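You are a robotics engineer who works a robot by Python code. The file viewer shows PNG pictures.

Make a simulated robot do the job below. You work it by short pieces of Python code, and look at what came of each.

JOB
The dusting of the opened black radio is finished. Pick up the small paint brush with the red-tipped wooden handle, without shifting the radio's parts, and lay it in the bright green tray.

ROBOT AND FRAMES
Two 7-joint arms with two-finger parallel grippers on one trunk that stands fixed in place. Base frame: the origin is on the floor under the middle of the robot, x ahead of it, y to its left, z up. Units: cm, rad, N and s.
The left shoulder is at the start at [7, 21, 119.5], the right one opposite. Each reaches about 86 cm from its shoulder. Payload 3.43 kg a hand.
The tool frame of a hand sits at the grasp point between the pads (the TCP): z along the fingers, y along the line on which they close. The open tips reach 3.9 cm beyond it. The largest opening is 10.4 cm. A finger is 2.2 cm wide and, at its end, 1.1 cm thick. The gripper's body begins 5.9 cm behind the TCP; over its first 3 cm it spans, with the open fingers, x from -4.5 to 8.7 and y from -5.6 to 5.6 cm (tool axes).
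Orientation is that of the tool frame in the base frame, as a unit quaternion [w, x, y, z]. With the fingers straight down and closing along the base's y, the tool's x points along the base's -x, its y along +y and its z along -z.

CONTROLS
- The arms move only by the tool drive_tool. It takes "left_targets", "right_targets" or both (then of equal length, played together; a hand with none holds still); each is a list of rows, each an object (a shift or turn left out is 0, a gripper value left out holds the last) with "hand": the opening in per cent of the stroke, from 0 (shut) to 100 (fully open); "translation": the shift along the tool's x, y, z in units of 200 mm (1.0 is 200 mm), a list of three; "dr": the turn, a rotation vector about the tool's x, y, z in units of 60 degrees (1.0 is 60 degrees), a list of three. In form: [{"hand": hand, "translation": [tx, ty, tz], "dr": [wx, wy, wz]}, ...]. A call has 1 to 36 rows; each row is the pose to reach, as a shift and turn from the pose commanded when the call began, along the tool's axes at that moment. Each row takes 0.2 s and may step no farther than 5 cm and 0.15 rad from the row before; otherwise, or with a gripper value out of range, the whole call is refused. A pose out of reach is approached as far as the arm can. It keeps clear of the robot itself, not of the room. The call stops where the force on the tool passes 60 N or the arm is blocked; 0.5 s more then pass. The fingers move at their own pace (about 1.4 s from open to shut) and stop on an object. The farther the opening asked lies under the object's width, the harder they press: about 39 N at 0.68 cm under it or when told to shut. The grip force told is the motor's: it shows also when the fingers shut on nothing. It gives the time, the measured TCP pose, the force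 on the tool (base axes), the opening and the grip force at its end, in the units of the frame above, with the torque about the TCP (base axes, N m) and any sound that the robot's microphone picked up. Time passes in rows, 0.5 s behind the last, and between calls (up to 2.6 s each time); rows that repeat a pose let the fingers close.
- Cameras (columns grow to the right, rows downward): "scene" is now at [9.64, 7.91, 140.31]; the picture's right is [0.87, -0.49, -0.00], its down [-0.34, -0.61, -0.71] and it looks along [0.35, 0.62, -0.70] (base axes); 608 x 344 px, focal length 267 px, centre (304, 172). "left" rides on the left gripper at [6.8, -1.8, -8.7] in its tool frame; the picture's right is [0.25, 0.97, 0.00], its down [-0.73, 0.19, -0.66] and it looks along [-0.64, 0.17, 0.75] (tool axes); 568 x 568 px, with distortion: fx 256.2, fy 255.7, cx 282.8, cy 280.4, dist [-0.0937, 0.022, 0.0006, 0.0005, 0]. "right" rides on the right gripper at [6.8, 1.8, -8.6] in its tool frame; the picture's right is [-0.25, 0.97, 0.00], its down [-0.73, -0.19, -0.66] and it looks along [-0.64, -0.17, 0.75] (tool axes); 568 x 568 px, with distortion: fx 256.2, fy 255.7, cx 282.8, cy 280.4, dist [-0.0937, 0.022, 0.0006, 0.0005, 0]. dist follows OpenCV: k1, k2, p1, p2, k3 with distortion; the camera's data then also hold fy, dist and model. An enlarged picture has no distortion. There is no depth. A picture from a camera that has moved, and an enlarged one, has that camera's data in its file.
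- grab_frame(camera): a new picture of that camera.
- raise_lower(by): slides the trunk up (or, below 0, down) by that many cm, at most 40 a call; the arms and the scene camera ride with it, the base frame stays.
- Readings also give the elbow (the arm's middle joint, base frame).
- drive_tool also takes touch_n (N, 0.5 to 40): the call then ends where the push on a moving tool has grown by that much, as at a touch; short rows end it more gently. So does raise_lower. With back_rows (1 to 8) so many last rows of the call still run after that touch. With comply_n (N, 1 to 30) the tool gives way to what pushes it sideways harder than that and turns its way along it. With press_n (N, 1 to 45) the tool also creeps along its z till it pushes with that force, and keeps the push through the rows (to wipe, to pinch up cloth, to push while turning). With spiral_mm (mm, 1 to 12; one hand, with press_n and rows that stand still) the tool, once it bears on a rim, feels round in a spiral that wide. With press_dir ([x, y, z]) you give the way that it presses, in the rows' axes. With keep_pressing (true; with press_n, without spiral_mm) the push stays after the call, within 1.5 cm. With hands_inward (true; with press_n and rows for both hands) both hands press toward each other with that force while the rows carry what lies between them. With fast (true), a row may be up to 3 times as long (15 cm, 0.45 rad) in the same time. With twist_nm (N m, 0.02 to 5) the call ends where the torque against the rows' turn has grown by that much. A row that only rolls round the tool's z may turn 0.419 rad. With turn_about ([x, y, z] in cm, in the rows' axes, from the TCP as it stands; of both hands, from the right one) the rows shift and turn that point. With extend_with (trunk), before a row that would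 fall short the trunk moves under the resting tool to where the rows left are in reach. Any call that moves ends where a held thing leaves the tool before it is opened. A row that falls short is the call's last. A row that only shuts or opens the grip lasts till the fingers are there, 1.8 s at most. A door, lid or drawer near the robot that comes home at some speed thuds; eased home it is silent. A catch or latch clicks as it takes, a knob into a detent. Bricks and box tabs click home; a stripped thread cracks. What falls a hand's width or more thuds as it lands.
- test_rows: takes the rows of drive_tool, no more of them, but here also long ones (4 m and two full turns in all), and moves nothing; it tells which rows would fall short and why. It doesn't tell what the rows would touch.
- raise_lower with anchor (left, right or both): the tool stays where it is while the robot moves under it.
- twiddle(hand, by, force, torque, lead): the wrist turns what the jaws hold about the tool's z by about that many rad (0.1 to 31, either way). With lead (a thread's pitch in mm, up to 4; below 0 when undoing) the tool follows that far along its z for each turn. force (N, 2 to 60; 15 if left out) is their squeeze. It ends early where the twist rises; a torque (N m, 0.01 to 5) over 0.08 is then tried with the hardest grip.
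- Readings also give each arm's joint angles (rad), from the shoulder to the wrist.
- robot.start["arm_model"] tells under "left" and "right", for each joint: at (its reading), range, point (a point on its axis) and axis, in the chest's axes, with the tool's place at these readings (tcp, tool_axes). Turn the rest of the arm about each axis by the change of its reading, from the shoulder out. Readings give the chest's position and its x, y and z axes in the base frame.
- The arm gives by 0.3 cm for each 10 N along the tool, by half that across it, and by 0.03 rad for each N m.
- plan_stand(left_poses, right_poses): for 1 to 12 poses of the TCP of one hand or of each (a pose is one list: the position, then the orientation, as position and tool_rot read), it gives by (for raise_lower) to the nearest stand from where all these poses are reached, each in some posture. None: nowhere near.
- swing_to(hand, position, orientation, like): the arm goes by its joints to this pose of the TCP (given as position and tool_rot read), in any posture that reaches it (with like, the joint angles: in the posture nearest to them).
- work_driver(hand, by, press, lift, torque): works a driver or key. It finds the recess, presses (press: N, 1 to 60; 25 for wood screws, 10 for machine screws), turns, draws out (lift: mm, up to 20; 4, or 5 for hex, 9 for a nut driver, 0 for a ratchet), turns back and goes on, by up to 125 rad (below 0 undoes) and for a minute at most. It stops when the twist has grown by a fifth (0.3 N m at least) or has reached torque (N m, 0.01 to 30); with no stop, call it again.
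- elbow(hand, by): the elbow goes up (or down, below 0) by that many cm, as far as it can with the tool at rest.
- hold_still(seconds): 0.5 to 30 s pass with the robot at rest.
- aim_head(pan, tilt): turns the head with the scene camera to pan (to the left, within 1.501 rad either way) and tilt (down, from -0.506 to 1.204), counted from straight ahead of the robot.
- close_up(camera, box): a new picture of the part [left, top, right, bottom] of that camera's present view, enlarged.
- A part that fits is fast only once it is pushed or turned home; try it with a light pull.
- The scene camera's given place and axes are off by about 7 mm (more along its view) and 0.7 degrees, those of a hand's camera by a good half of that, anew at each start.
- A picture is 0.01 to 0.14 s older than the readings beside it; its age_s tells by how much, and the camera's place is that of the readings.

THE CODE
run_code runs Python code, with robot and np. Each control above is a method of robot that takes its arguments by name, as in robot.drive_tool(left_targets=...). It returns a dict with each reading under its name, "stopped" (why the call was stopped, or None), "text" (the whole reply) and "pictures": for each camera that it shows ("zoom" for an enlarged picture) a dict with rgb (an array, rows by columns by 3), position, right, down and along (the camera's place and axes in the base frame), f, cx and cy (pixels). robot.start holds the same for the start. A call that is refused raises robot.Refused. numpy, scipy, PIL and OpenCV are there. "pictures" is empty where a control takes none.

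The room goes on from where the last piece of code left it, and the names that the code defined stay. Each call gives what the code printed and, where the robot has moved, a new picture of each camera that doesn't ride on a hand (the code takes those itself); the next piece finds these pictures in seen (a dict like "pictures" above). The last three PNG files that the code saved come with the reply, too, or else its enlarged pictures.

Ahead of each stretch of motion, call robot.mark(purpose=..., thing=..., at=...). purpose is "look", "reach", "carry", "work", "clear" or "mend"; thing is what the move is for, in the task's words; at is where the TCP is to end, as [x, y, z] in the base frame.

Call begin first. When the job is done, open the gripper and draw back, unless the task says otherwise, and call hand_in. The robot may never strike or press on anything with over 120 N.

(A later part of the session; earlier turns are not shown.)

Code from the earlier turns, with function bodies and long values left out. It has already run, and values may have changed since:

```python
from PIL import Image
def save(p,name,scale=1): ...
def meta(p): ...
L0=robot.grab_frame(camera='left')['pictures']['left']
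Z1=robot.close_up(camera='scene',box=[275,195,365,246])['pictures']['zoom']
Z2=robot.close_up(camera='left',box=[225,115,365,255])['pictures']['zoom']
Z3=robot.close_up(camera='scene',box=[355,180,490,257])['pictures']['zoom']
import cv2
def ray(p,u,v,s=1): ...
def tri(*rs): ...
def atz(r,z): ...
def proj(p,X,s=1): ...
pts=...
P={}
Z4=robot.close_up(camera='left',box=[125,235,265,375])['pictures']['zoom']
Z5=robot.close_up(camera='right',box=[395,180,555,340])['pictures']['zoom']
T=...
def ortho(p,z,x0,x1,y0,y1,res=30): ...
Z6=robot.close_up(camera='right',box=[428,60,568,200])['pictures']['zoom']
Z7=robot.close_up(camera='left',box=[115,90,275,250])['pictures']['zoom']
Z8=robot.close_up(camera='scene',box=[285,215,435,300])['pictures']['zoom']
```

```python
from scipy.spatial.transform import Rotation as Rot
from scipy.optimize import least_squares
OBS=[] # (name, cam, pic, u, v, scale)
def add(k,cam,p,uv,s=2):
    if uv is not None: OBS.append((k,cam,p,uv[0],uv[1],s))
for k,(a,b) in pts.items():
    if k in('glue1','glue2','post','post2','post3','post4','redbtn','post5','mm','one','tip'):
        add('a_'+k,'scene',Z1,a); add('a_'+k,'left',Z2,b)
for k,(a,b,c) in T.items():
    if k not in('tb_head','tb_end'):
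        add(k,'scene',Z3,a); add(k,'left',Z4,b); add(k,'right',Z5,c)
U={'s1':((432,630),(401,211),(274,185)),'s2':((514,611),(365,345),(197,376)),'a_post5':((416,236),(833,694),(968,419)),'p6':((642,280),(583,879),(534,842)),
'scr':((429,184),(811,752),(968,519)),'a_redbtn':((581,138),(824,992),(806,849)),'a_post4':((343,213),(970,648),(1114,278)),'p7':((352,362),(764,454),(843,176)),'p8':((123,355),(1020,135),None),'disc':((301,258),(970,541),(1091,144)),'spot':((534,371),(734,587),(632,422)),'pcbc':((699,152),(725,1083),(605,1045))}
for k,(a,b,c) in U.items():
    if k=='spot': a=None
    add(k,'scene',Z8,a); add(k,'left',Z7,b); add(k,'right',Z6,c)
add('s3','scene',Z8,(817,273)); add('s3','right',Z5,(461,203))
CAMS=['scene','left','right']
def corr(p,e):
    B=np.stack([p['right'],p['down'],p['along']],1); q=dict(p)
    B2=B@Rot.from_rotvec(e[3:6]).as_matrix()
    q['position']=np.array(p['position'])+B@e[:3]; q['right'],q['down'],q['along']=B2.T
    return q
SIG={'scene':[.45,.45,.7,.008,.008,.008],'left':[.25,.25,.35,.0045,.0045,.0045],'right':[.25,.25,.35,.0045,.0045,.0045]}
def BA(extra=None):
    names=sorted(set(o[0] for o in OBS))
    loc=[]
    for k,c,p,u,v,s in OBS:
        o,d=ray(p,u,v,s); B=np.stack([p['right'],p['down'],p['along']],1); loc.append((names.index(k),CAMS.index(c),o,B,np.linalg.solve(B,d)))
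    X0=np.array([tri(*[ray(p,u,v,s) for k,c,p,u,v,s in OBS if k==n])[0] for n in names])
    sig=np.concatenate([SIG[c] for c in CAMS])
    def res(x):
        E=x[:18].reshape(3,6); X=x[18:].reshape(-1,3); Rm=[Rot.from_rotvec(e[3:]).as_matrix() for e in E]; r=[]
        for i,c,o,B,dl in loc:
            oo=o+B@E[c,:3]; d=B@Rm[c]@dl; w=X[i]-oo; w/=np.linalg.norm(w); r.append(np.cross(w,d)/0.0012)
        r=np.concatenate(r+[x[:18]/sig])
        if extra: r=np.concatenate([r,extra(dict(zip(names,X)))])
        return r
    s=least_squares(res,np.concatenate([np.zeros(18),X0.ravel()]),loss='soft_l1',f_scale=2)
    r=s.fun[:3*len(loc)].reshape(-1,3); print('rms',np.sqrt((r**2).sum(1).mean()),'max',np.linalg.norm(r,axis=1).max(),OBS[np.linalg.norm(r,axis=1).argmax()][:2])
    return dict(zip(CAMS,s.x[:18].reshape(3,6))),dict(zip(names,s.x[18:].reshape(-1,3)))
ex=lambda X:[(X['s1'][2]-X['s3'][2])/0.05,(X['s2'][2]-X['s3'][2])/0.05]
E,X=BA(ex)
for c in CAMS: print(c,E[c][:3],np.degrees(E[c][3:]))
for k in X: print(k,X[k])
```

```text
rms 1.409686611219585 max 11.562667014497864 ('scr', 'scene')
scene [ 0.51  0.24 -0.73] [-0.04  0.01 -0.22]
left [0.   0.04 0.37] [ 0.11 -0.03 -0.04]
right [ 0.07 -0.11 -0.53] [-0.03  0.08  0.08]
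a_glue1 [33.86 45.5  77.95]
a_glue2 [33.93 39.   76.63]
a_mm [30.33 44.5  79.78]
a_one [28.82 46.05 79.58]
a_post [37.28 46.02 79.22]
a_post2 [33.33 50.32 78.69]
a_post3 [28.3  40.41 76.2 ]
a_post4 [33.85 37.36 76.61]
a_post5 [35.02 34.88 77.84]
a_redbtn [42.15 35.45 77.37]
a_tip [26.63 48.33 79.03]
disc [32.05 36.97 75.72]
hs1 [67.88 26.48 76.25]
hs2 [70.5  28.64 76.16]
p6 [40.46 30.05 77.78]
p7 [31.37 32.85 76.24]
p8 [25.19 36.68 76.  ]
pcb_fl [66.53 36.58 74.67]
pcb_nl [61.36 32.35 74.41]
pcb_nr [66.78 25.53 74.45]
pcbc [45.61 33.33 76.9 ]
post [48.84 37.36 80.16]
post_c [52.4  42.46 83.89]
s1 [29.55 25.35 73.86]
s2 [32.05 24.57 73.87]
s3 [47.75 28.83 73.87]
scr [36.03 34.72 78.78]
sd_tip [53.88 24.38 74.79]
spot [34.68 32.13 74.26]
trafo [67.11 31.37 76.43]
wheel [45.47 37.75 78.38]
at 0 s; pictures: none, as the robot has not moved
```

```python
OBS=[o for o in OBS if not(o[0]=='scr' and o[1]=='scene')]
E,X=BA(ex)
cS=lambda p:corr(p,E['scene']); cL=lambda p:corr(p,E['left']); cR=lambda p:corr(p,E['right'])
Image.fromarray(ortho(cS(Z3),74.3,45,80,14,49,30)).save('o0.png')
Image.fromarray(np.hstack([ortho(p,78.2,45,80,14,49,16) for p in (cS(Z3),cL(Z4),cR(Z5))])).save('o1.png')
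Image.fromarray(ortho(cL(Z2),79.6,22,42,33,53,55)).save('o2.png')
```

```text
rms 0.5670906735171591 max 3.2903468719937545 ('scr', 'right')
at 0 s; pictures: o0.png, o1.png, o2.png
```

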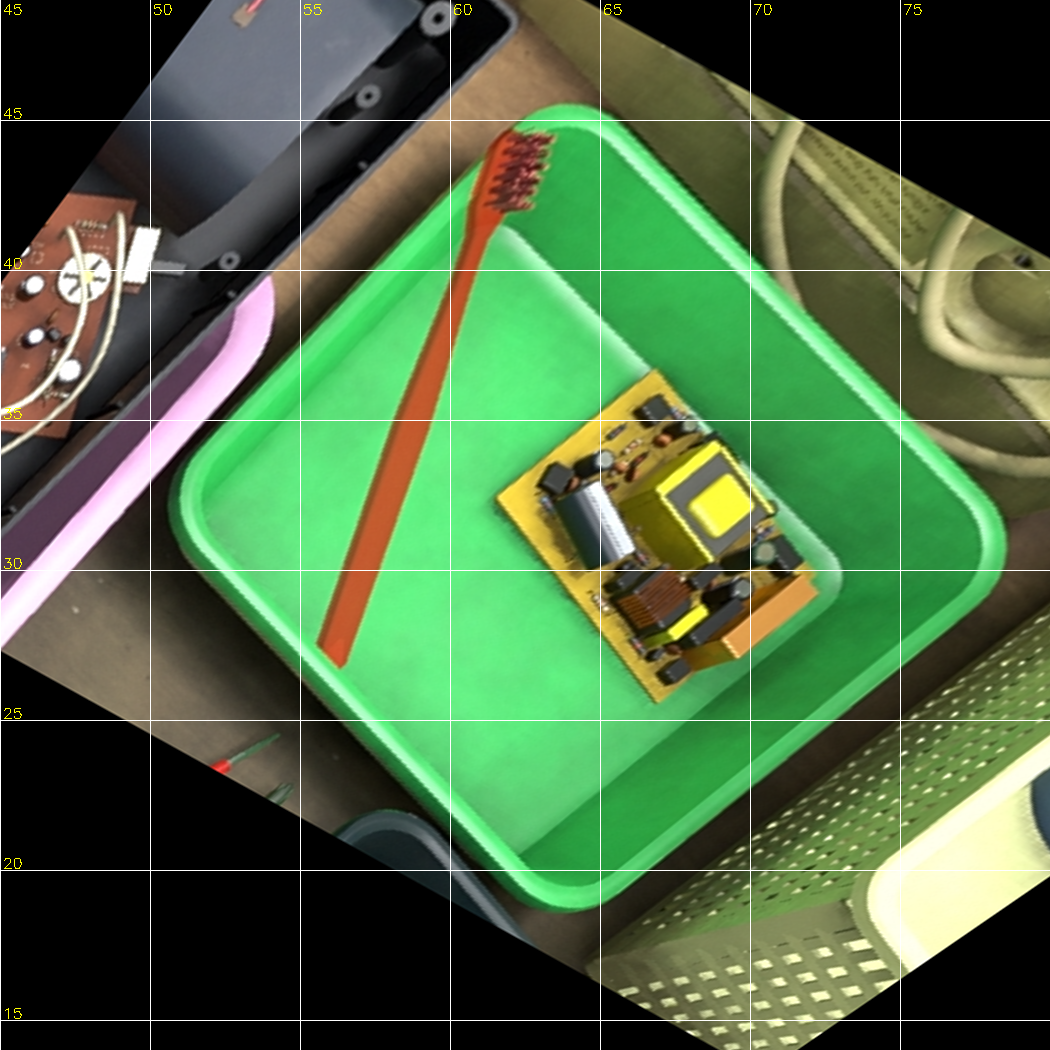

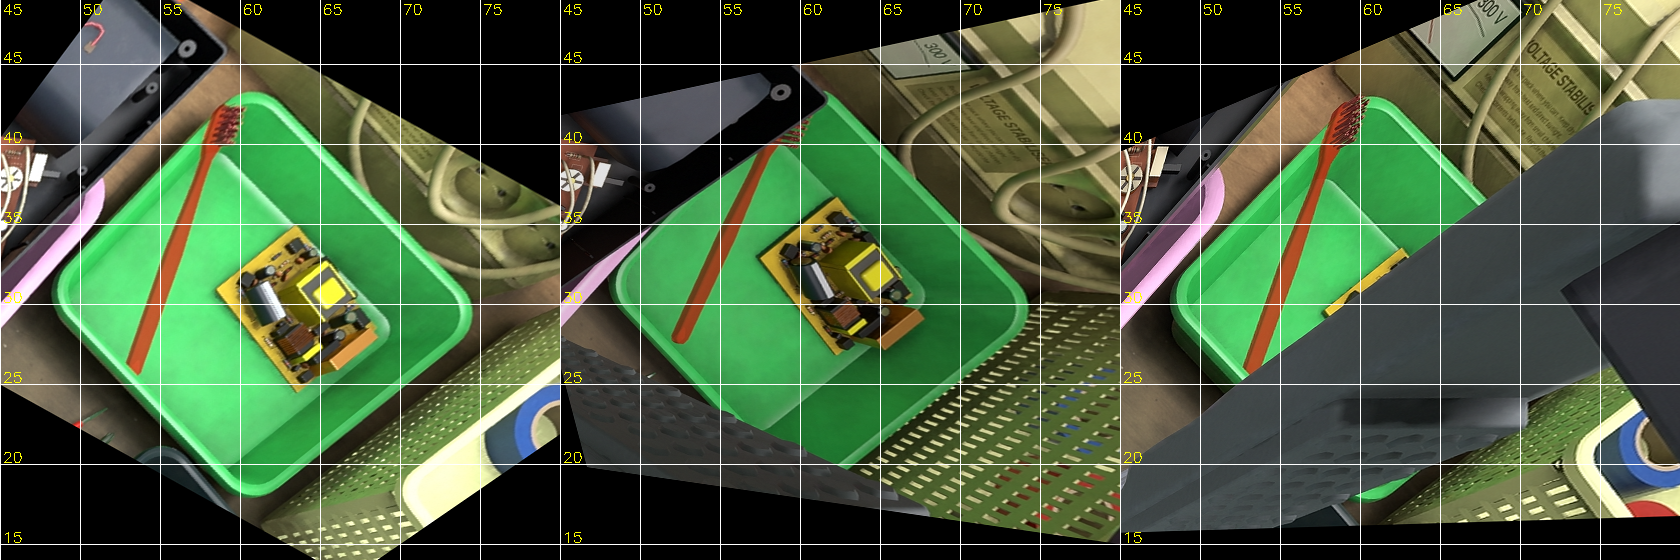

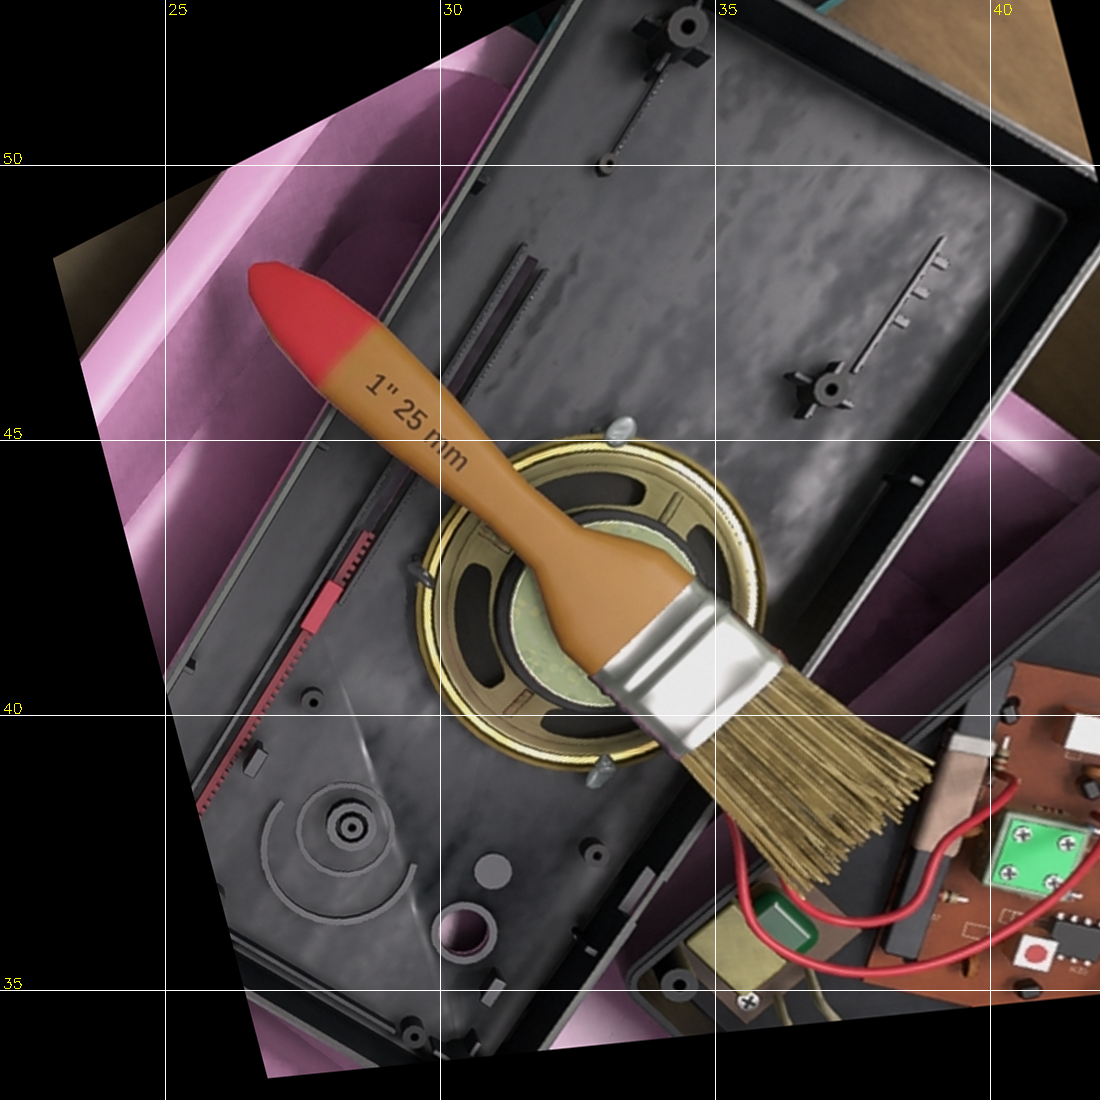

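```python
Z9=robot.close_up(camera='scene',box=[230,110,410,212])['pictures']['zoom']; save(Z9,'z9.png',2)
Z10=robot.close_up(camera='scene',box=[350,130,600,272])['pictures']['zoom']; save(Z10,'z10.png',2)
Z11=robot.close_up(camera='left',box=[90,130,450,490])['pictures']['zoom']; save(Z11,'z11.png',2)
```

```text
at 0 s; pictures: z9.png, z10.png, z11.png
```

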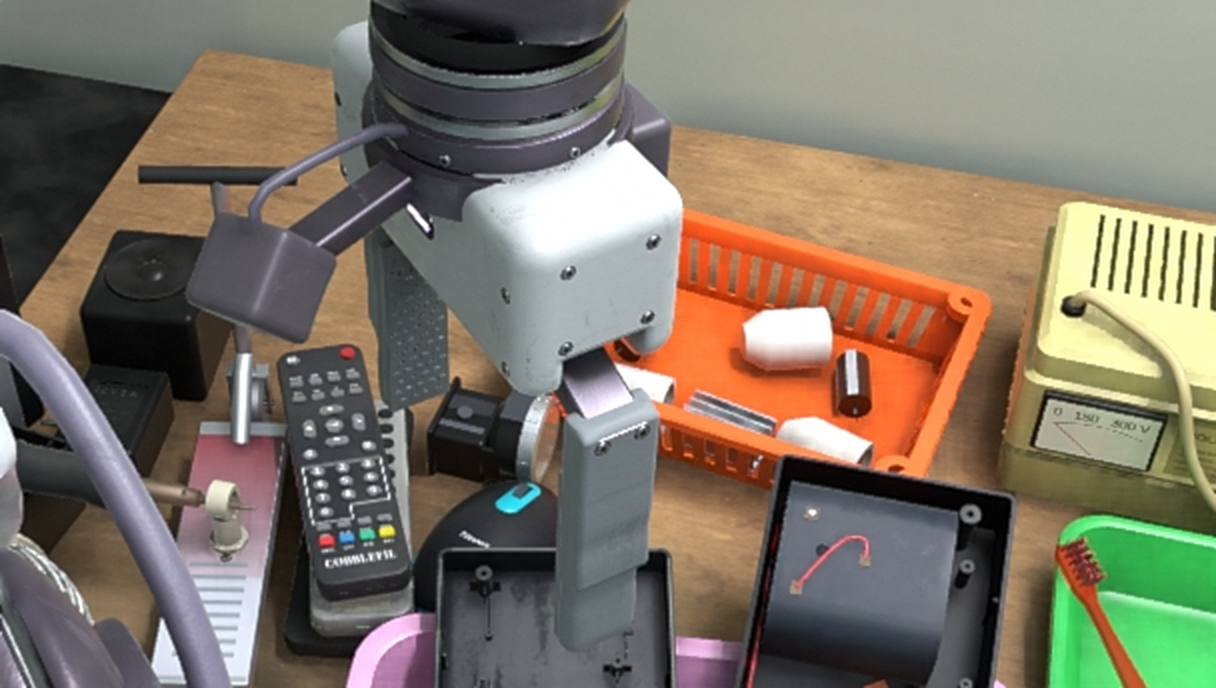

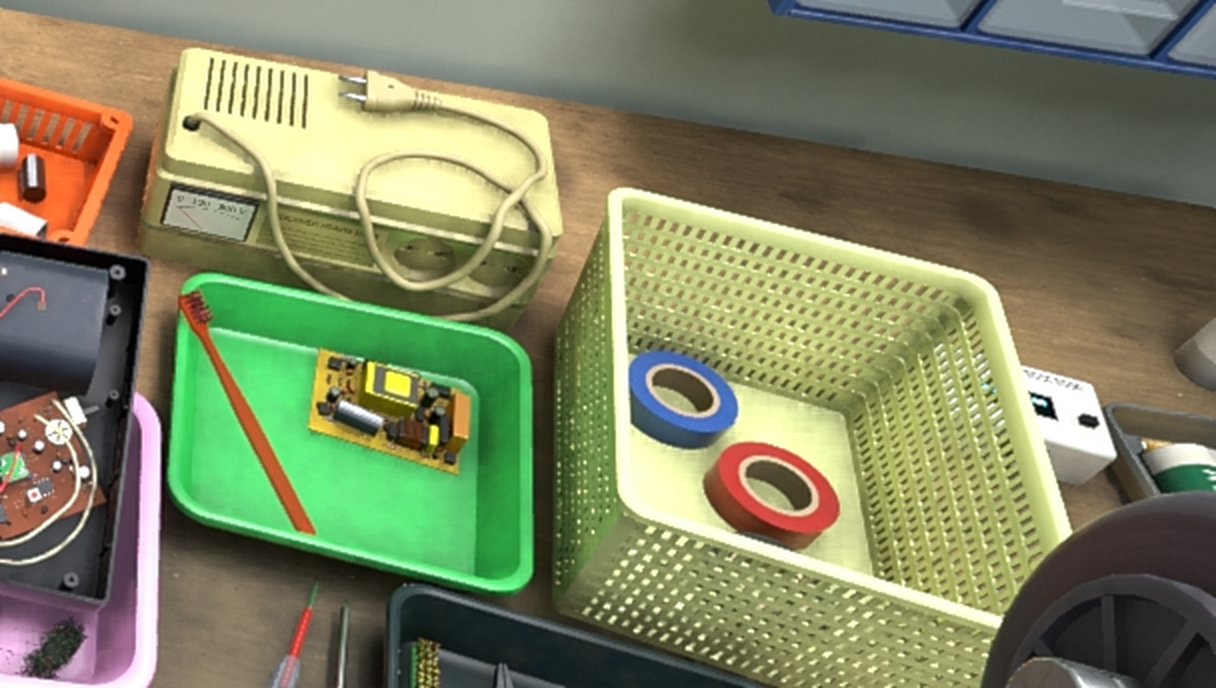

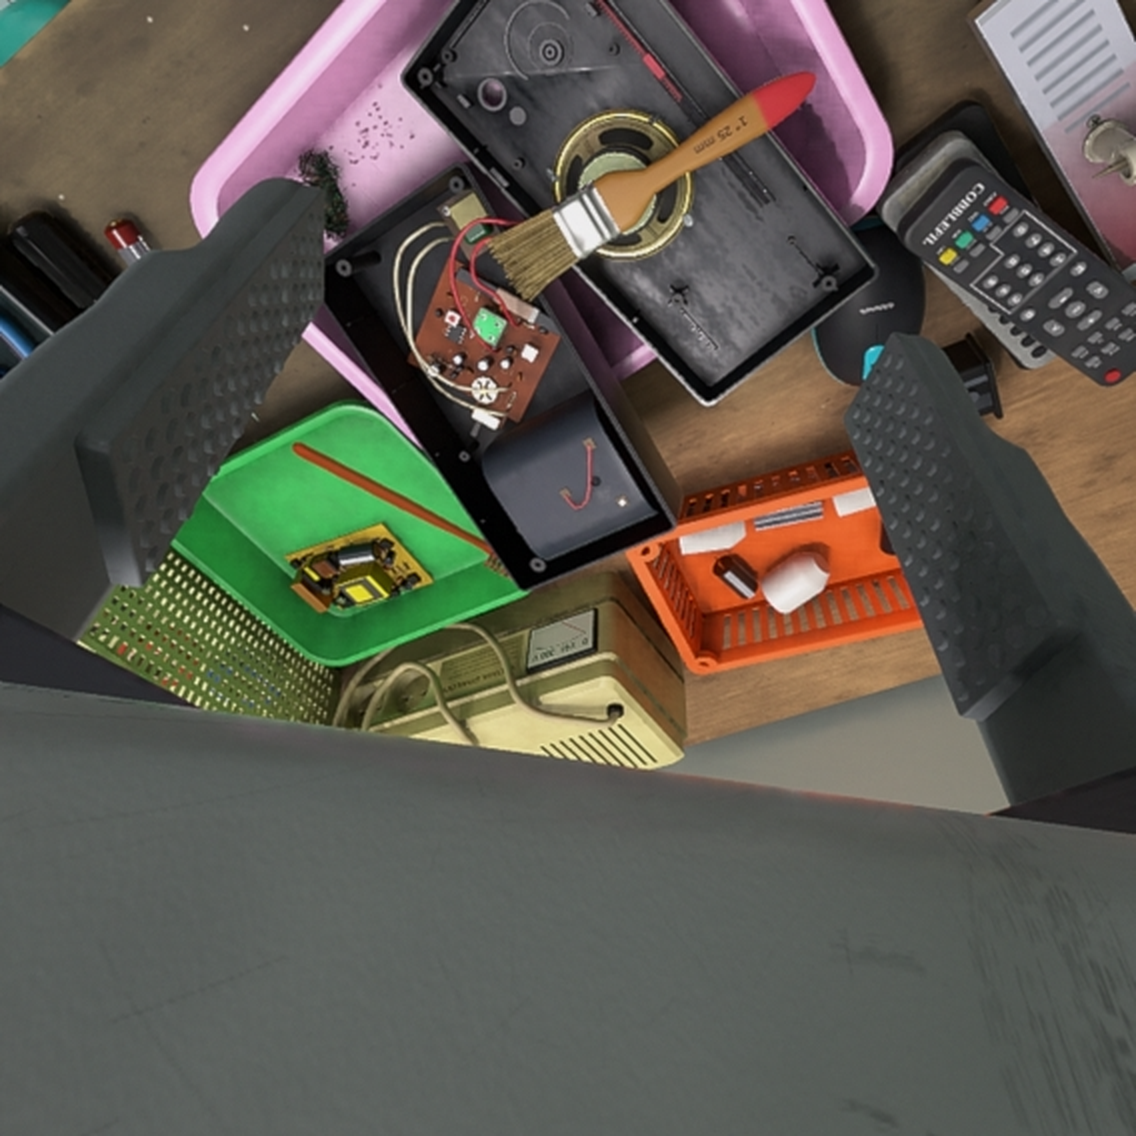

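```python
def q2R(q): return Rot.from_quat([q[1],q[2],q[3],q[0]]).as_matrix()
def R2q(R): q=Rot.from_matrix(R).as_quat(); return [q[3],q[0],q[1],q[2]]
print('grommet',tri(ray(cS(Z9),1073,304,2),ray(cL(Z11),615,710,2)))
print('meter',tri(ray(cS(Z9),1165,414,2),ray(cL(Z11),527,669,2)))
print('radio far corners',tri(ray(cS(Z9),779,457,2),ray(cL(Z11),676,526,2)),tri(ray(cS(Z9),1015,494,2),ray(cL(Z11),524,592,2)))
c1=tri(ray(cS(Z9),440,549,2),ray(cL(Z11),878,268,2)); c2=tri(ray(cS(Z9),669,551,2),ray(cL(Z11),709,404,2))
c3=tri(ray(cS(Z8),379,381,2),ray(cL(Z7),712,457,2)); c4=tri(ray(cS(Z8),63,378,2),ray(cL(Z7),1055,0,2))
print(c1,c2,c3,c4)
C=np.array([c[0] for c in (c1,c2,c3,c4)]); n=np.linalg.svd(C-C.mean(0))[2][2]; n*=np.sign(n[2]); print('shell normal',n,np.degrees(np.arccos(n[2])),C.mean(0))
for z in (84,86,88): print('basket',z,atz(ray(cS(Z10),620,505,2),z),atz(ray(cS(Z10),610,192,2),z))
print('basket foot',atz(ray(cS(Z10),557,610,2),74),atz(ray(cS(Z10),556,375,2),74))
p0=np.array(robot.start['left_position']);R0m=q2R(robot.start['left_tool_rot'])
def on_y(p,uv,y,pos,R,s=2):
    o,d=ray(p,*uv,s); o=R.T@(o-pos); d=R.T@d; return o+d*(y-o[1])/d[1]
for p in (Z11,cL(Z11)):
    print([on_y(p,uv,-5.2,p0,R0m) for uv in [(323,190),(324,297),(108,447),(145,582)]],[on_y(p,uv,5.2,p0,R0m) for uv in [(893,335),(845,420),(1032,657),(965,710)]])
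for k in ('a_mm','a_one','a_tip','a_glue1','a_glue2'): print(k,X[k])
```

```text
grommet (array([64.97, 50.26, 84.35]), [0.06, 0.06])
meter (array([65.92, 44.19, 81.66]), [0.16, 0.16])
radio far corners (array([46.78, 48.63, 84.67]), [0.05, 0.05]) (array([54.43, 42.1 , 84.34]), [0.04, 0.04])
(array([32.54, 53.36, 81.67]), [0.08, 0.08]) (array([41.63, 48.99, 80.89]), [0.02, 0.02]) (array([31.72, 31.88, 76.28]), [0.03, 0.03]) (array([23.19, 36.92, 76.02]), [0.06, 0.06])
shell normal [-0.1  -0.24  0.97] 14.947492589232068 [32.27 42.79 78.71]
basket 84 [64.25 17.66 84.  ] [83.85 32.68 84.  ]
basket 86 [62.32 17.29 86.  ] [81.24 31.78 86.  ]
basket 88 [60.4  16.92 88.  ] [78.62 30.88 88.  ]
basket foot [64.81 16.85 74.  ] [78.84 27.81 74.  ]
[array([ 1.57, -5.2 ,  3.05]), array([-0.4 , -5.2 ,  3.14]), array([ 1.67, -5.2 , -3.51]), array([-0.33, -5.2 , -3.44])] [array([1.15, 5.2 , 3.75]), array([-0.91,  5.2 ,  3.7 ]), array([ 0.61,  5.2 , -3.2 ]), array([-0.83,  5.2 , -3.1 ])]
[array([ 1.24, -5.2 ,  3.48]), array([-0.76, -5.2 ,  3.58]), array([ 1.32, -5.2 , -3.16]), array([-0.71, -5.2 , -3.08])] [array([0.95, 5.2 , 3.94]), array([-1.1 ,  5.2 ,  3.89]), array([ 0.41,  5.2 , -2.97]), array([-1.02,  5.2 , -2.86])]
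a_mm [30.33 44.49 79.81]
a_one [28.83 46.04 79.61]
a_tip [26.64 48.33 79.06]
a_glue1 [33.86 45.5  77.97]
a_glue2 [33.93 39.   76.64]
at 0 s; pictures: none, as the robot has not moved
```

```python
from scipy.spatial.transform import Slerp
def unit(v): v=np.array(v,float); return v/np.linalg.norm(v)
def frame(x,z):
    z=unit(z); x=unit(x-np.dot(x,z)*z); return np.stack([x,np.cross(z,x),z],1)
CMD={'p':p0.copy(),'R':R0m.copy()}
def mkrows(poses,base=None):
    b=base or CMD; rows=[]
    for p,R,h in poses:
        r={'translation':(b['R'].T@(p-b['p'])/20).tolist(),'dr':(Rot.from_matrix(b['R'].T@R).as_rotvec()/(np.pi/3)).tolist()}
        if h is not None: r['hand']=float(h)
        rows.append(r)
    return rows
def bez(ctrl,t):
    c=np.array(ctrl,float)
    while len(c)>1: c=c[:-1]*(1-t)+c[1:]*t
    return c[0]
ease=lambda t:t*t*(3-2*t)
def path(ctrl,R1,n,h0=None,h1=None,Ra=None,rot=(0,1)):
    sl=Slerp([0,1],Rot.from_matrix([CMD['R'] if Ra is None else Ra,R1])); out=[]
    for i in range(1,n+1):
        t=i/n; s=ease(t); tr=ease(np.clip((t-rot[0])/(rot[1]-rot[0]),0,1))
        out.append((bez(ctrl,s),sl(tr).as_matrix(),None if h1 is None else h0+(h1-h0)*min(1,t*1.25)))
    return out
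def show(r):
    for k in r:
        if k.startswith('left') or k in('stopped','clock','chest position') or 'sound' in k: print(k,r[k])
a=unit([0.738,-0.675,0.03]); b=unit([0.675,0.738,0])
Rg=frame(-a,np.sin(np.radians(13))*b+np.array([0,0,-np.cos(np.radians(13))]))
G=np.array([30.85,44.1,79.5])
pre=G-Rg[:,2]*(3.9+4.0)
print(Rg,pre)
poses=path([p0,p0+[0,0,-4],pre-Rg[:,2]*5,pre],Rg,11,100,36)
print(robot.test_rows(left_targets=mkrows(poses))['text'])
Rp=frame(np.array([-0.11,0.99,0]),[0,0,-1]); pl=np.array([60,31,78.3])
print(robot.test_rows(left_targets=mkrows([(pre,Rg,None),(G-Rg[:,2]*3.3,Rg,None),(pre+[0,0,7],Rg,None),(pl+[0,0,15],Rp,None),(pl,Rp,None)]))['text'])
```

```text
[[-0.74  0.65  0.15]
 [ 0.67  0.72  0.17]
 [-0.    0.22 -0.97]] [29.65 42.79 87.2 ]
every row is in reach
left hand would fall short: row 4, 5 (row 4: joint 1, 2 at its end (1 is at the shoulder); short by 3.1 cm and 0.07 rad; another posture of the arm reaches the last pose; with extend_with the robot looks for a place from which the rows are in reach)
at 0 s; pictures: scene
```

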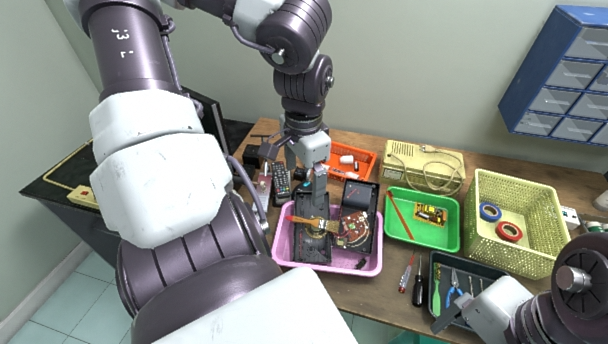

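```python
AM=robot.start['arm_model']['left']; CH=np.array(robot.start['chest position']); CA=np.array(robot.start['chest axes']).T
at=np.array(AM['at']); rng=np.array(AM['range']); PT=np.array(AM['point']); AX=np.array(AM['axis'])
def fk(q,dz=0,allp=False):
    R=np.eye(3);t=np.zeros(3);ps=[]
    for i in range(7):
        ps.append(R@PT[i]+t)
        Ri=Rot.from_rotvec(unit(AX[i])*(q[i]-at[i])).as_matrix()
        t=t+R@(PT[i]-Ri@PT[i]); R=R@Ri
    p=CH+[0,0,dz]+CA@(R@np.array(AM['tcp'])+t); Rt=CA@R@np.array(AM['tool_axes']).T
    if allp: return p,Rt,[CH+[0,0,dz]+CA@x for x in ps]
    return p,Rt
print(fk(at))
def ik(p,R,q0,dz=0,w=0.02):
    def f(q):
        pp,RR=fk(q,dz); return np.concatenate([pp-p,30*Rot.from_matrix(RR@R.T).as_rotvec(),w*(q-q0)])
    s=least_squares(f,np.clip(q0,rng[:,0]+.031,rng[:,1]-.031),bounds=(rng[:,0]+.03,rng[:,1]-.03))
    return s.x,np.linalg.norm(s.fun[:6])
rs=np.random.RandomState(0)
for nm,p,R in (('pre',pre,Rg),('above',pl+[0,0,13],Rp),('place',pl,Rp)):
    print(nm); out=[]
    for i in range(25):
        q,e=ik(p,R,at if i==0 else rs.uniform(rng[:,0],rng[:,1]))
        if e<0.1 or i==0: out.append((q,e,i))
    for q,e,i in sorted(out,key=lambda x:x[0][0]): print('  ',i,q,round(e,2),'elbow',fk(q,0,True)[2][3],'margin',round(min((q-rng[:,0]).min(),(rng[:,1]-q).min()),2))
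```

```text
(array([ 27.8 ,  40.22, 103.35]), array([[-1., -0.,  0.],
       [-0.,  1.,  0.],
       [-0.,  0., -1.]]))
pre
   23 [-1.12  1.68  0.8   2.41 -1.36 -0.43  1.75] 0.0 elbow [ 13.17  56.   120.15] margin 0.03
   2 [-0.7   2.25 -0.24  2.4  -0.48 -0.46  1.7 ] 0.0 elbow [ 23.05  49.03 134.21] margin 0.12
   20 [-0.68  2.2  -0.21  2.4  -0.55 -0.46  1.7 ] 0.0 elbow [ 22.07  49.91 133.54] margin 0.12
   10 [-0.67  1.84  0.18  2.4  -1.1  -0.44  1.74] 0.0 elbow [ 15.3   55.07 125.25] margin 0.11
   0 [-0.64  1.95  0.02  2.4  -0.93 -0.45  1.73] 0.0 elbow [ 17.12  53.9  128.28] margin 0.11
   1 [ 1.51  1.49 -1.77  2.41 -1.44 -0.42  1.75] 0.0 elbow [ 12.67  56.08 118.46] margin 0.03
   12 [ 1.51  1.49 -1.77  2.41 -1.44 -0.42  1.75] 0.0 elbow [ 12.67  56.08 118.46] margin 0.03
   16 [ 1.54 -0.    1.81  2.41  1.44 -0.42  1.58] 0.0 elbow [ 42.32  23.9  117.6 ] margin 0.03
   21 [ 1.54 -0.    1.81  2.41  1.44 -0.42  1.58] 0.0 elbow [ 42.32  23.9  117.6 ] margin 0.03
   18 [ 1.59  0.01  1.86  2.41  1.36 -0.43  1.58] 0.0 elbow [ 42.33  24.32 119.2 ] margin 0.1
   6 [ 1.59  0.01  1.87  2.41  1.35 -0.43  1.58] 0.0 elbow [ 42.33  24.38 119.41] margin 0.11
   24 [ 1.63  0.03  1.91  2.41  1.29 -0.43  1.58] 0.0 elbow [ 42.27  24.78 120.64] margin 0.11
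   17 [ 1.69  0.05  1.97  2.41  1.2  -0.44  1.59] 0.0 elbow [ 42.07  25.48 122.48] margin 0.11
above
   0 [-1.12  2.54  0.65  1.49 -0.86  0.38  0.99] 4.17 elbow [ 35.13  39.66 130.38] margin 0.03
   11 [ 1.64 -0.19  1.77  1.06  1.44  0.15  2.38] 0.0 elbow [ 42.24  17.06 121.24] margin 0.03
   23 [ 1.65  0.57 -1.8   1.06 -1.44  0.15  0.61] 0.0 elbow [ 38.36  37.49 121.24] margin 0.03
   10 [ 1.65  0.57 -1.8   1.06 -1.44  0.15  0.61] 0.0 elbow [ 38.36  37.49 121.24] margin 0.03
   5 [ 1.68  0.56 -1.89  1.08 -1.39  0.2   0.64] 0.0 elbow [ 38.35  37.41 122.05] margin 0.08
   12 [ 1.73  0.55 -2.02  1.12 -1.3   0.28  0.69] 0.0 elbow [ 38.34  37.18 123.33] margin 0.16
   24 [ 1.74 -0.17  2.03  1.15  1.24  0.33  2.26] 0.0 elbow [ 42.01  17.54 124.21] margin 0.22
   4 [ 1.88  0.49 -2.38  1.22 -1.02  0.47  0.87] 0.0 elbow [ 38.35  35.75 127.1 ] margin 0.18
   13 [ 1.92 -0.07  2.49  1.29  0.77  0.57  1.96] 0.0 elbow [ 41.04  20.34 129.51] margin 0.08
   6 [ 1.93  0.45 -2.54  1.26 -0.87  0.53  0.96] 0.0 elbow [ 38.4   34.75 128.62] margin 0.03
   16 [ 1.94 -0.06  2.53  1.3   0.73  0.58  1.94] 0.0 elbow [ 40.93  20.67 129.87] margin 0.04
   3 [ 1.94 -0.05  2.54  1.3   0.71  0.58  1.93] 0.0 elbow [ 40.91  20.76 129.96] margin 0.03
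place
   0 [-1.12  2.54  0.34  1.66 -0.45  0.23  1.11] 11.24 elbow [ 34.9   40.33 129.78] margin 0.03
   15 [ 0.66  0.12  0.15  1.16  0.01 -1.83 -1.65] 0.0 elbow [30.84 25.49 93.48] margin 0.18
   18 [ 0.69  0.14 -0.05  1.1   0.58 -1.84 -2.08] 0.0 elbow [31.62 25.9  94.3 ] margin 0.17
   11 [ 0.7   0.1   0.34  1.11 -0.57 -1.84 -1.23] 0.0 elbow [31.68 25.37 94.26] margin 0.17
   1 [ 0.76  0.11  0.44  0.99 -0.97 -1.84 -0.9 ] 0.0 elbow [33.04 26.13 95.84] margin 0.17
   10 [ 1.23  0.47 -1.23  0.68 -1.44 -0.33  0.25] 0.0 elbow [ 38.17  34.55 109.24] margin 0.03
   12 [ 1.23  0.47 -1.23  0.68 -1.44 -0.33  0.25] 0.0 elbow [ 38.17  34.55 109.24] margin 0.03
   24 [ 1.23  0.47 -1.23  0.68 -1.44 -0.33  0.25] 0.0 elbow [ 38.17  34.55 109.24] margin 0.03
   19 [ 1.35  0.49 -1.67  0.81 -1.29 -0.    0.44] 0.0 elbow [ 38.72  35.04 112.  ] margin 0.18
   7 [ 1.47 -0.11  2.04  0.91  1.12  0.2   2.38] 0.0 elbow [ 42.13  19.74 114.52] margin 0.29
   5 [ 1.57 -0.07  2.33  1.01  0.89  0.37  2.17] 0.0 elbow [ 42.43  20.72 117.28] margin 0.24
   4 [ 1.63 -0.02  2.54  1.08  0.69  0.46  2.01] 0.0 elbow [ 42.48  21.97 119.15] margin 0.03
   23 [ 1.63 -0.02  2.54  1.08  0.69  0.46  2.01] 0.0 elbow [ 42.48  21.97 119.15] margin 0.03
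   21 [ 1.63 -0.02  2.54  1.08  0.69  0.46  2.01] 0.0 elbow [ 42.48  21.97 119.15] margin 0.03
at 0 s; pictures: none, as the robot has not moved
```

```python
gr=G-Rg[:,2]*3.3
for q0 in ([1.6,1.4,-1.9,2.4,-1.35,-.4,1.75],[1.9,1.3,-2.1,2.4,-1.25,-.4,1.75],[2.1,1.2,-2.3,2.4,-1.1,-.4,1.75],[2.2,1.0,-2.5,2.4,-.9,-.4,1.75]):
    q,e=ik(pre,Rg,np.array(q0)); print('pre',q,round(e,2),fk(q,0,True)[2][3])
    qq=q
    for nm,p,R in (('gr',gr,Rg),('lift',pre+[0,0,5],Rg),('mid',np.array([45,37,93.]),frame(np.array([-.4,.9,0]),[0.05,0.05,-1])),('above',pl+[0,0,11],Rp),('place',pl,Rp)):
        qq,e=ik(p,R,qq); print('    ',nm,qq,round(e,2))
    for t in np.linspace(0,1,6):
        p,R,ps=fk(at+(q-at)*t,0,True); print('       swing',round(t,1),p,R[:,2],ps[3])
```

```text
pre [ 1.62  1.49 -1.89  2.41 -1.42 -0.42  1.75] 0.0 [ 12.75  56.07 118.77]
     gr [ 1.5   1.46 -1.97  2.28 -1.22 -0.53  1.6 ] 0.0
     lift [-0.38  2.08 -0.13  2.47 -0.9  -0.32  1.77] 0.0
     mid [-0.81  2.46  0.24  1.99 -0.68  0.18  1.44] 0.0
     above [-1.12  2.54  0.59  1.52 -0.78  0.36  1.02] 4.96
     place [-1.12  2.54  0.34  1.66 -0.45  0.23  1.11] 11.24
       swing 0.0 [ 27.8   40.22 103.35] [ 0.  0. -1.] [  8.7   50.74 138.89]
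       swing 0.2 [25.99 43.72 99.83] [ 0.07 -0.01 -1.  ] [  4.23  53.5  133.69]
       swing 0.4 [25.09 44.4  95.18] [ 0.1  -0.02 -0.99] [  2.84  55.37 127.69]
       swing 0.6 [25.57 43.39 90.88] [ 0.11 -0.02 -0.99] [  4.41  56.36 122.44]
       swing 0.8 [27.2  42.34 88.01] [ 0.12  0.04 -0.99] [  8.13  56.55 119.22]
       swing 1.0 [29.65 42.79 87.2 ] [ 0.15  0.17 -0.97] [ 12.75  56.07 118.77]
pre [ 1.86  1.47 -2.16  2.41 -1.39 -0.43  1.75] 0.0 [ 12.97  56.04 119.54]
     gr [ 1.73  1.44 -2.23  2.28 -1.17 -0.53  1.61] 0.0
     lift [ 2.37  1.4  -2.54  2.48 -1.44 -0.27  1.86] 1.06
     mid [ 2.11  0.95 -2.37  1.95 -1.15  0.09  1.33] 0.0
     above [ 1.85  0.47 -2.44  1.22 -0.94  0.47  0.9 ] 0.0
     place [ 1.6   0.42 -2.45  1.05 -0.79  0.42  0.9 ] 0.0
       swing 0.0 [ 27.8   40.22 103.35] [ 0.  0. -1.] [  8.7   50.74 138.89]
       swing 0.2 [25.68 43.77 99.6 ] [ 0.08 -0.02 -1.  ] [  3.55  53.59 133.33]
       swing 0.4 [24.8  43.96 94.55] [ 0.11 -0.05 -0.99] [  2.12  55.47 126.83]
       swing 0.6 [25.52 42.39 90.1 ] [ 0.11 -0.06 -0.99] [  4.15  56.41 121.47]
       swing 0.8 [27.31 41.36 87.44] [ 0.12  0.01 -0.99] [  8.37  56.53 118.82]
       swing 1.0 [29.65 42.79 87.2 ] [ 0.15  0.17 -0.97] [ 12.97  56.04 119.54]
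pre [ 2.07  1.46 -2.4   2.41 -1.34 -0.43  1.75] 0.0 [ 13.26  55.98 120.43]
     gr [ 1.92  1.42 -2.46  2.28 -1.12 -0.53  1.61] 0.0
     lift [ 2.37  1.4  -2.54  2.48 -1.44 -0.27  1.86] 1.06
     mid [ 2.11  0.95 -2.37  1.95 -1.15  0.09  1.33] 0.0
     above [ 1.85  0.47 -2.44  1.22 -0.94  0.47  0.9 ] 0.0
     place [ 1.6   0.42 -2.45  1.05 -0.79  0.42  0.9 ] 0.0
       swing 0.0 [ 27.8   40.22 103.35] [ 0.  0. -1.] [  8.7   50.74 138.89]
       swing 0.2 [25.45 43.71 99.32] [ 0.09 -0.04 -1.  ] [  3.01  53.7  132.93]
       swing 0.4 [24.69 43.29 93.89] [ 0.12 -0.09 -0.99] [  1.69  55.59 125.96]
       swing 0.6 [25.68 41.17 89.35] [ 0.12 -0.1  -0.99] [  4.25  56.46 120.57]
       swing 0.8 [27.56 40.27 86.93] [ 0.12 -0.02 -0.99] [  8.9   56.5  118.57]
       swing 1.0 [29.65 42.79 87.2 ] [ 0.15  0.17 -0.97] [ 13.26  55.98 120.43]
pre [ 2.19  1.44 -2.54  2.41 -1.31 -0.43  1.75] 0.0 [ 13.49  55.91 121.1 ]
     gr [ 1.98  1.4  -2.54  2.28 -1.09 -0.53  1.61] 0.0
     lift [ 2.37  1.4  -2.54  2.48 -1.44 -0.27  1.86] 1.06
     mid [ 2.11  0.95 -2.37  1.95 -1.15  0.09  1.33] 0.0
     above [ 1.85  0.47 -2.44  1.22 -0.94  0.47  0.9 ] 0.0
     place [ 1.6   0.42 -2.45  1.05 -0.79  0.42  0.9 ] 0.0
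       swing 0.0 [ 27.8   40.22 103.35] [ 0.  0. -1.] [  8.7   50.74 138.89]
       swing 0.2 [25.36 43.59 99.12] [ 0.09 -0.05 -0.99] [  2.76  53.77 132.67]
       swing 0.4 [24.72 42.76 93.47] [ 0.12 -0.11 -0.99] [  1.57  55.67 125.42]
       swing 0.6 [25.87 40.3  88.91] [ 0.12 -0.12 -0.98] [  4.49  56.49 120.07]
       swing 0.8 [27.76 39.53 86.63] [ 0.12 -0.04 -0.99] [  9.38  56.47 118.53]
       swing 1.0 [29.65 42.79 87.2 ] [ 0.15  0.17 -0.97] [ 13.49  55.91 121.1 ]
at 0 s; pictures: none, as the robot has not moved
```

```python
Z12=robot.close_up(camera='left',box=[330,0,568,238])['pictures']['zoom']; save(Z12,'z12.png',2)
Z13=robot.close_up(camera='scene',box=[10,70,330,251])['pictures']['zoom']; save(Z13,'z13.png',2)
print('fan base',[atz(ray(cL(L0),u,v,2),76) for u,v in ((730,115),(870,60),(705,0))])
for uv in ((860,10),(900,70),(970,80),(1060,50),(1130,10)):
    print('cage',uv,[atz(ray(cL(L0),*uv,2),z) for z in (85,90,95)])
print('cage scene',[atz(ray(cS(Z9),65,575,2),z) for z in (80,85,90,95)])
print('iron',tri(ray(cL(L0),985,318,2),ray(cS(Z9),145,487,2)))
```

```text
fan base [array([17.91, 46.87, 76.  ]), array([13.74, 52.95, 76.  ]), array([14.07, 43.72, 76.  ])]
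cage (860, 10) [array([14.67, 48.14, 85.  ]), array([15.99, 46.35, 90.  ]), array([17.31, 44.57, 95.  ])]
cage (900, 70) [array([15.66, 50.66, 85.  ]), array([16.79, 48.41, 90.  ]), array([17.92, 46.15, 95.  ])]
cage (970, 80) [array([15.13, 53.56, 85.  ]), array([16.36, 50.76, 90.  ]), array([17.59, 47.96, 95.  ])]
cage (1060, 50) [array([13.58, 56.27, 85.  ]), array([15.1 , 52.96, 90.  ]), array([16.62, 49.64, 95.  ])]
cage (1130, 10) [array([12.3 , 57.78, 85.  ]), array([14.06, 54.18, 90.  ]), array([15.83, 50.58, 95.  ])]
cage scene [array([18.15, 61.33, 80.  ]), array([17.45, 56.87, 85.  ]), array([16.76, 52.41, 90.  ]), array([16.07, 47.94, 95.  ])]
iron (array([22.65, 63.2 , 81.89]), [0.3, 0.3])
at 0 s; pictures: z12.png, z13.png
```

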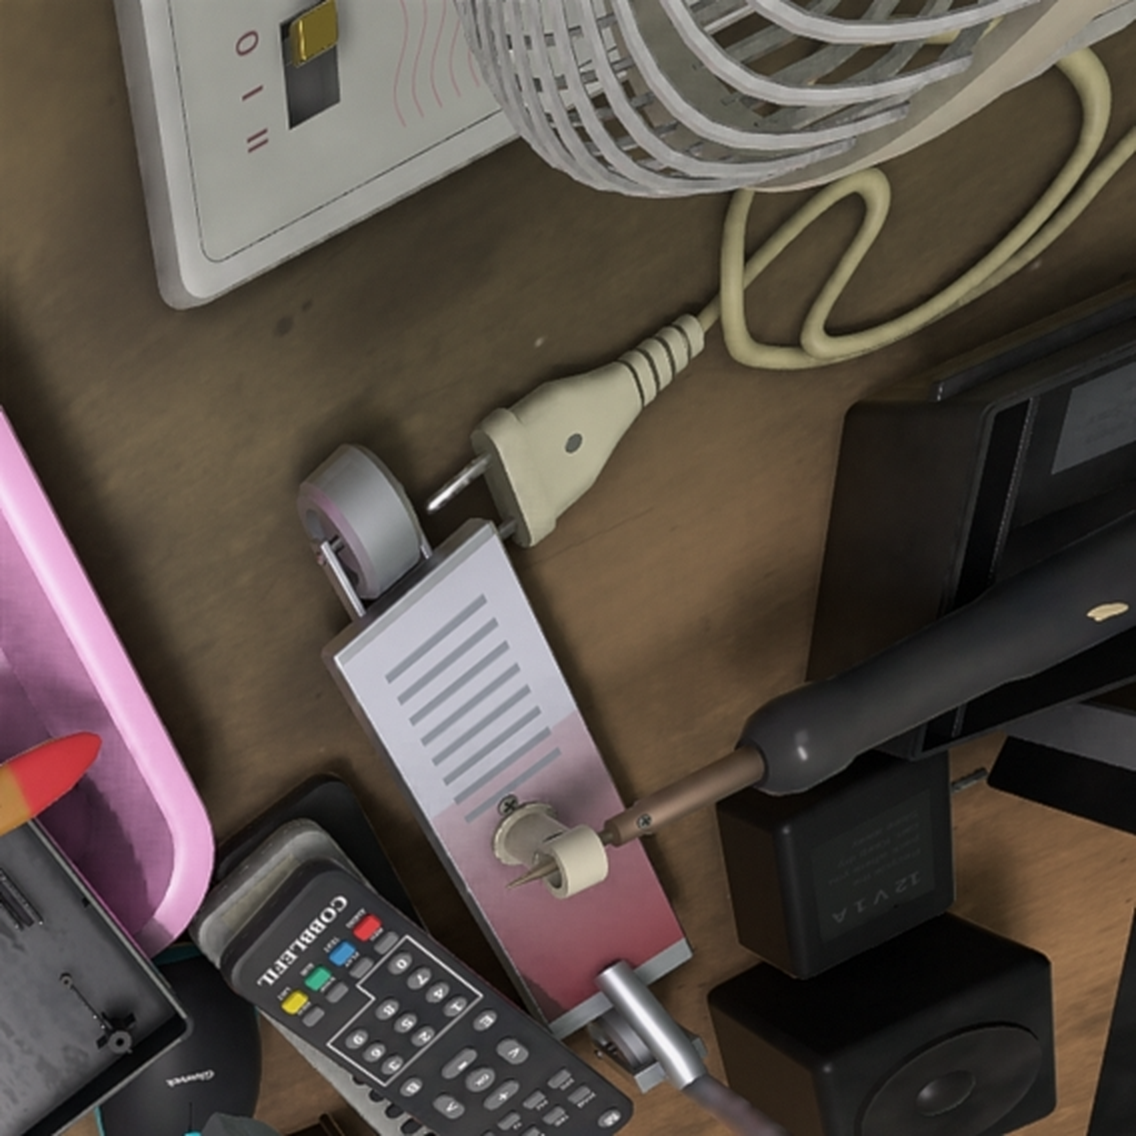

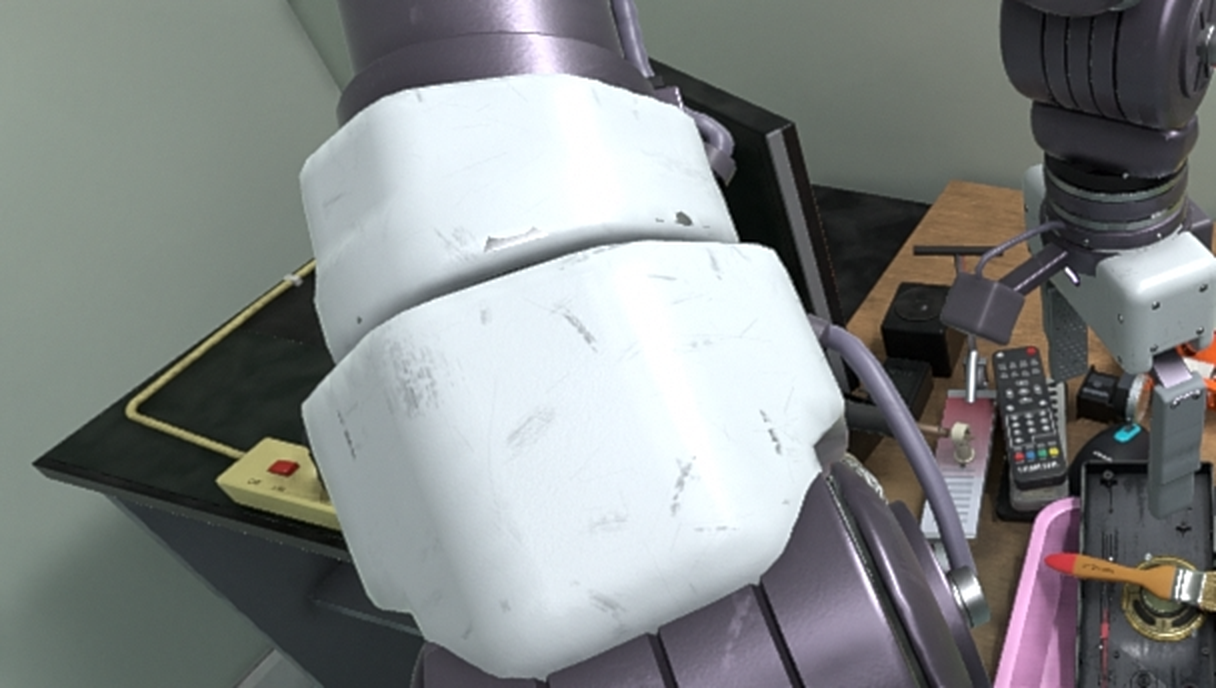

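```python
# camera housing from the scene picture: check the sphere model
for c in ([7.6,-2.0,-9.7],[6.8,-1.8,-8.7]):
    print(proj(cS(Z9),p0+R0m@np.array(c),2), 'px/cm',2*Z9['f']/((p0+R0m@np.array(c)-Z9['position'])@Z9['along']))
print('switch',atz(ray(cL(Z12),312,65,2),76))
FAN=np.array([9.3,47,91]);FR=10
SPH=[([7.6,-2.0,-9.7],2.4),([0,4,-8],3.8),([0,-4,-8],3.8),([0,0,-12],4.8),([0,6,0],2),([0,-6,0],2),([0,6,-4],2),([0,-6,-4],2),([6,-1,-13],1.5)]
def clr(p,R): return min(np.linalg.norm(p+R@np.array(c)-FAN)-FR-r for c,r in SPH)
def Rtilt(d): return frame(-a,np.sin(np.radians(d))*b+np.array([0,0,-np.cos(np.radians(d))]))
for d in (13,10,6,0): print('tilt',d,'clear at grasp',round(clr(G-Rtilt(d)[:,2]*3.3,Rtilt(d)),1))
for pe,d in (([29.65,42.8,87.2],13),([30.8,44.1,90],0),([30.8,44.1,92],0),([32,44,92],0),([32,44,94],0),([33,44,95],0),([31.5,43.5,91],5),([33,43.5,92],5)):
    for q0 in ([1.9,1.3,-2.1,2.4,-1.25,-.4,1.75],[2.1,1.2,-2.3,2.4,-1.1,-.4,1.75]):
        q,e=ik(np.array(pe),Rtilt(d),np.array(q0)); tr=[fk(at+(q-at)*t) for t in np.linspace(0,1,21)]
        print(pe,d,q,round(e,2),'fan clear',round(min(clr(*x) for x in tr),1),'min x',round(min(x[0][0] for x in tr),1),'min z',round(min(x[0][2] for x in tr),1))
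```

```text
[[256.67 282.39]] px/cm 42.77513051137854
[[287.42 298.75]] px/cm 41.68385198911024
switch [13.76 48.01 76.  ]
tilt 13 clear at grasp 0.3
tilt 10 clear at grasp 0.7
tilt 6 clear at grasp 1.3
tilt 0 clear at grasp 2.3
[29.65, 42.8, 87.2] 13 [ 1.86  1.48 -2.16  2.41 -1.39 -0.43  1.75] 0.0 fan clear -1.2 min x 24.8 min z 87.0
[29.65, 42.8, 87.2] 13 [ 2.07  1.46 -2.4   2.41 -1.34 -0.43  1.75] 0.0 fan clear -1.0 min x 24.7 min z 86.7
[30.8, 44.1, 90] 0 [ 2.19  1.49 -2.32  2.2  -1.44 -0.04  1.52] 0.0 fan clear 0.8 min x 25.2 min z 89.4
[30.8, 44.1, 90] 0 [ 2.19  1.49 -2.32  2.2  -1.44 -0.04  1.52] 0.0 fan clear 0.8 min x 25.2 min z 89.4
[30.8, 44.1, 92] 0 [ 2.43  1.45 -2.54  2.22 -1.44  0.01  1.55] 0.53 fan clear 1.5 min x 25.1 min z 90.3
[30.8, 44.1, 92] 0 [ 2.43  1.45 -2.54  2.22 -1.44  0.01  1.55] 0.53 fan clear 1.5 min x 25.1 min z 90.3
[32, 44, 92] 0 [ 2.37  1.44 -2.46  2.19 -1.44  0.02  1.54] 0.0 fan clear 1.9 min x 25.4 min z 90.5
[32, 44, 92] 0 [ 2.37  1.44 -2.46  2.19 -1.44  0.02  1.54] 0.0 fan clear 1.9 min x 25.4 min z 90.5
[32, 44, 94] 0 [ 2.47  1.4  -2.54  2.19 -1.44  0.07  1.56] 0.7 fan clear 2.7 min x 25.5 min z 91.4
[32, 44, 94] 0 [ 2.47  1.4  -2.54  2.19 -1.44  0.07  1.56] 0.7 fan clear 2.7 min x 25.5 min z 91.4
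[33, 44, 95] 0 [ 2.49  1.37 -2.54  2.17 -1.44  0.1   1.56] 0.5 fan clear 3.2 min x 25.7 min z 91.9
[33, 44, 95] 0 [ 2.49  1.37 -2.54  2.17 -1.44  0.1   1.56] 0.5 fan clear 3.2 min x 25.7 min z 91.9
[31.5, 43.5, 91] 5 [ 2.27  1.46 -2.39  2.28 -1.44 -0.11  1.63] 0.0 fan clear 1.2 min x 25.2 min z 89.9
[31.5, 43.5, 91] 5 [ 2.27  1.46 -2.39  2.28 -1.44 -0.11  1.63] 0.0 fan clear 1.2 min x 25.2 min z 89.9
[33, 43.5, 92] 5 [ 2.24  1.42 -2.34  2.25 -1.44 -0.08  1.62] 0.0 fan clear 2.1 min x 25.7 min z 90.5
[33, 43.5, 92] 5 [ 2.24  1.42 -2.34  2.25 -1.44 -0.08  1.62] 0.0 fan clear 2.1 min x 25.7 min z 90.5
at 0 s; pictures: none, as the robot has not moved
```

```python
Z14=robot.close_up(camera='left',box=[410,0,568,100])['pictures']['zoom']; save(Z14,'z14.png',2)
Z15=robot.close_up(camera='scene',box=[205,170,285,215])['pictures']['zoom']; save(Z15,'z15.png',2)
Image.fromarray(L0['rgb'][:90,340:].astype(np.uint8)).resize((228*5,450),Image.LANCZOS).save('l0c.png')
```

```text
at 0 s; pictures: z14.png, z15.png, l0c.png
```

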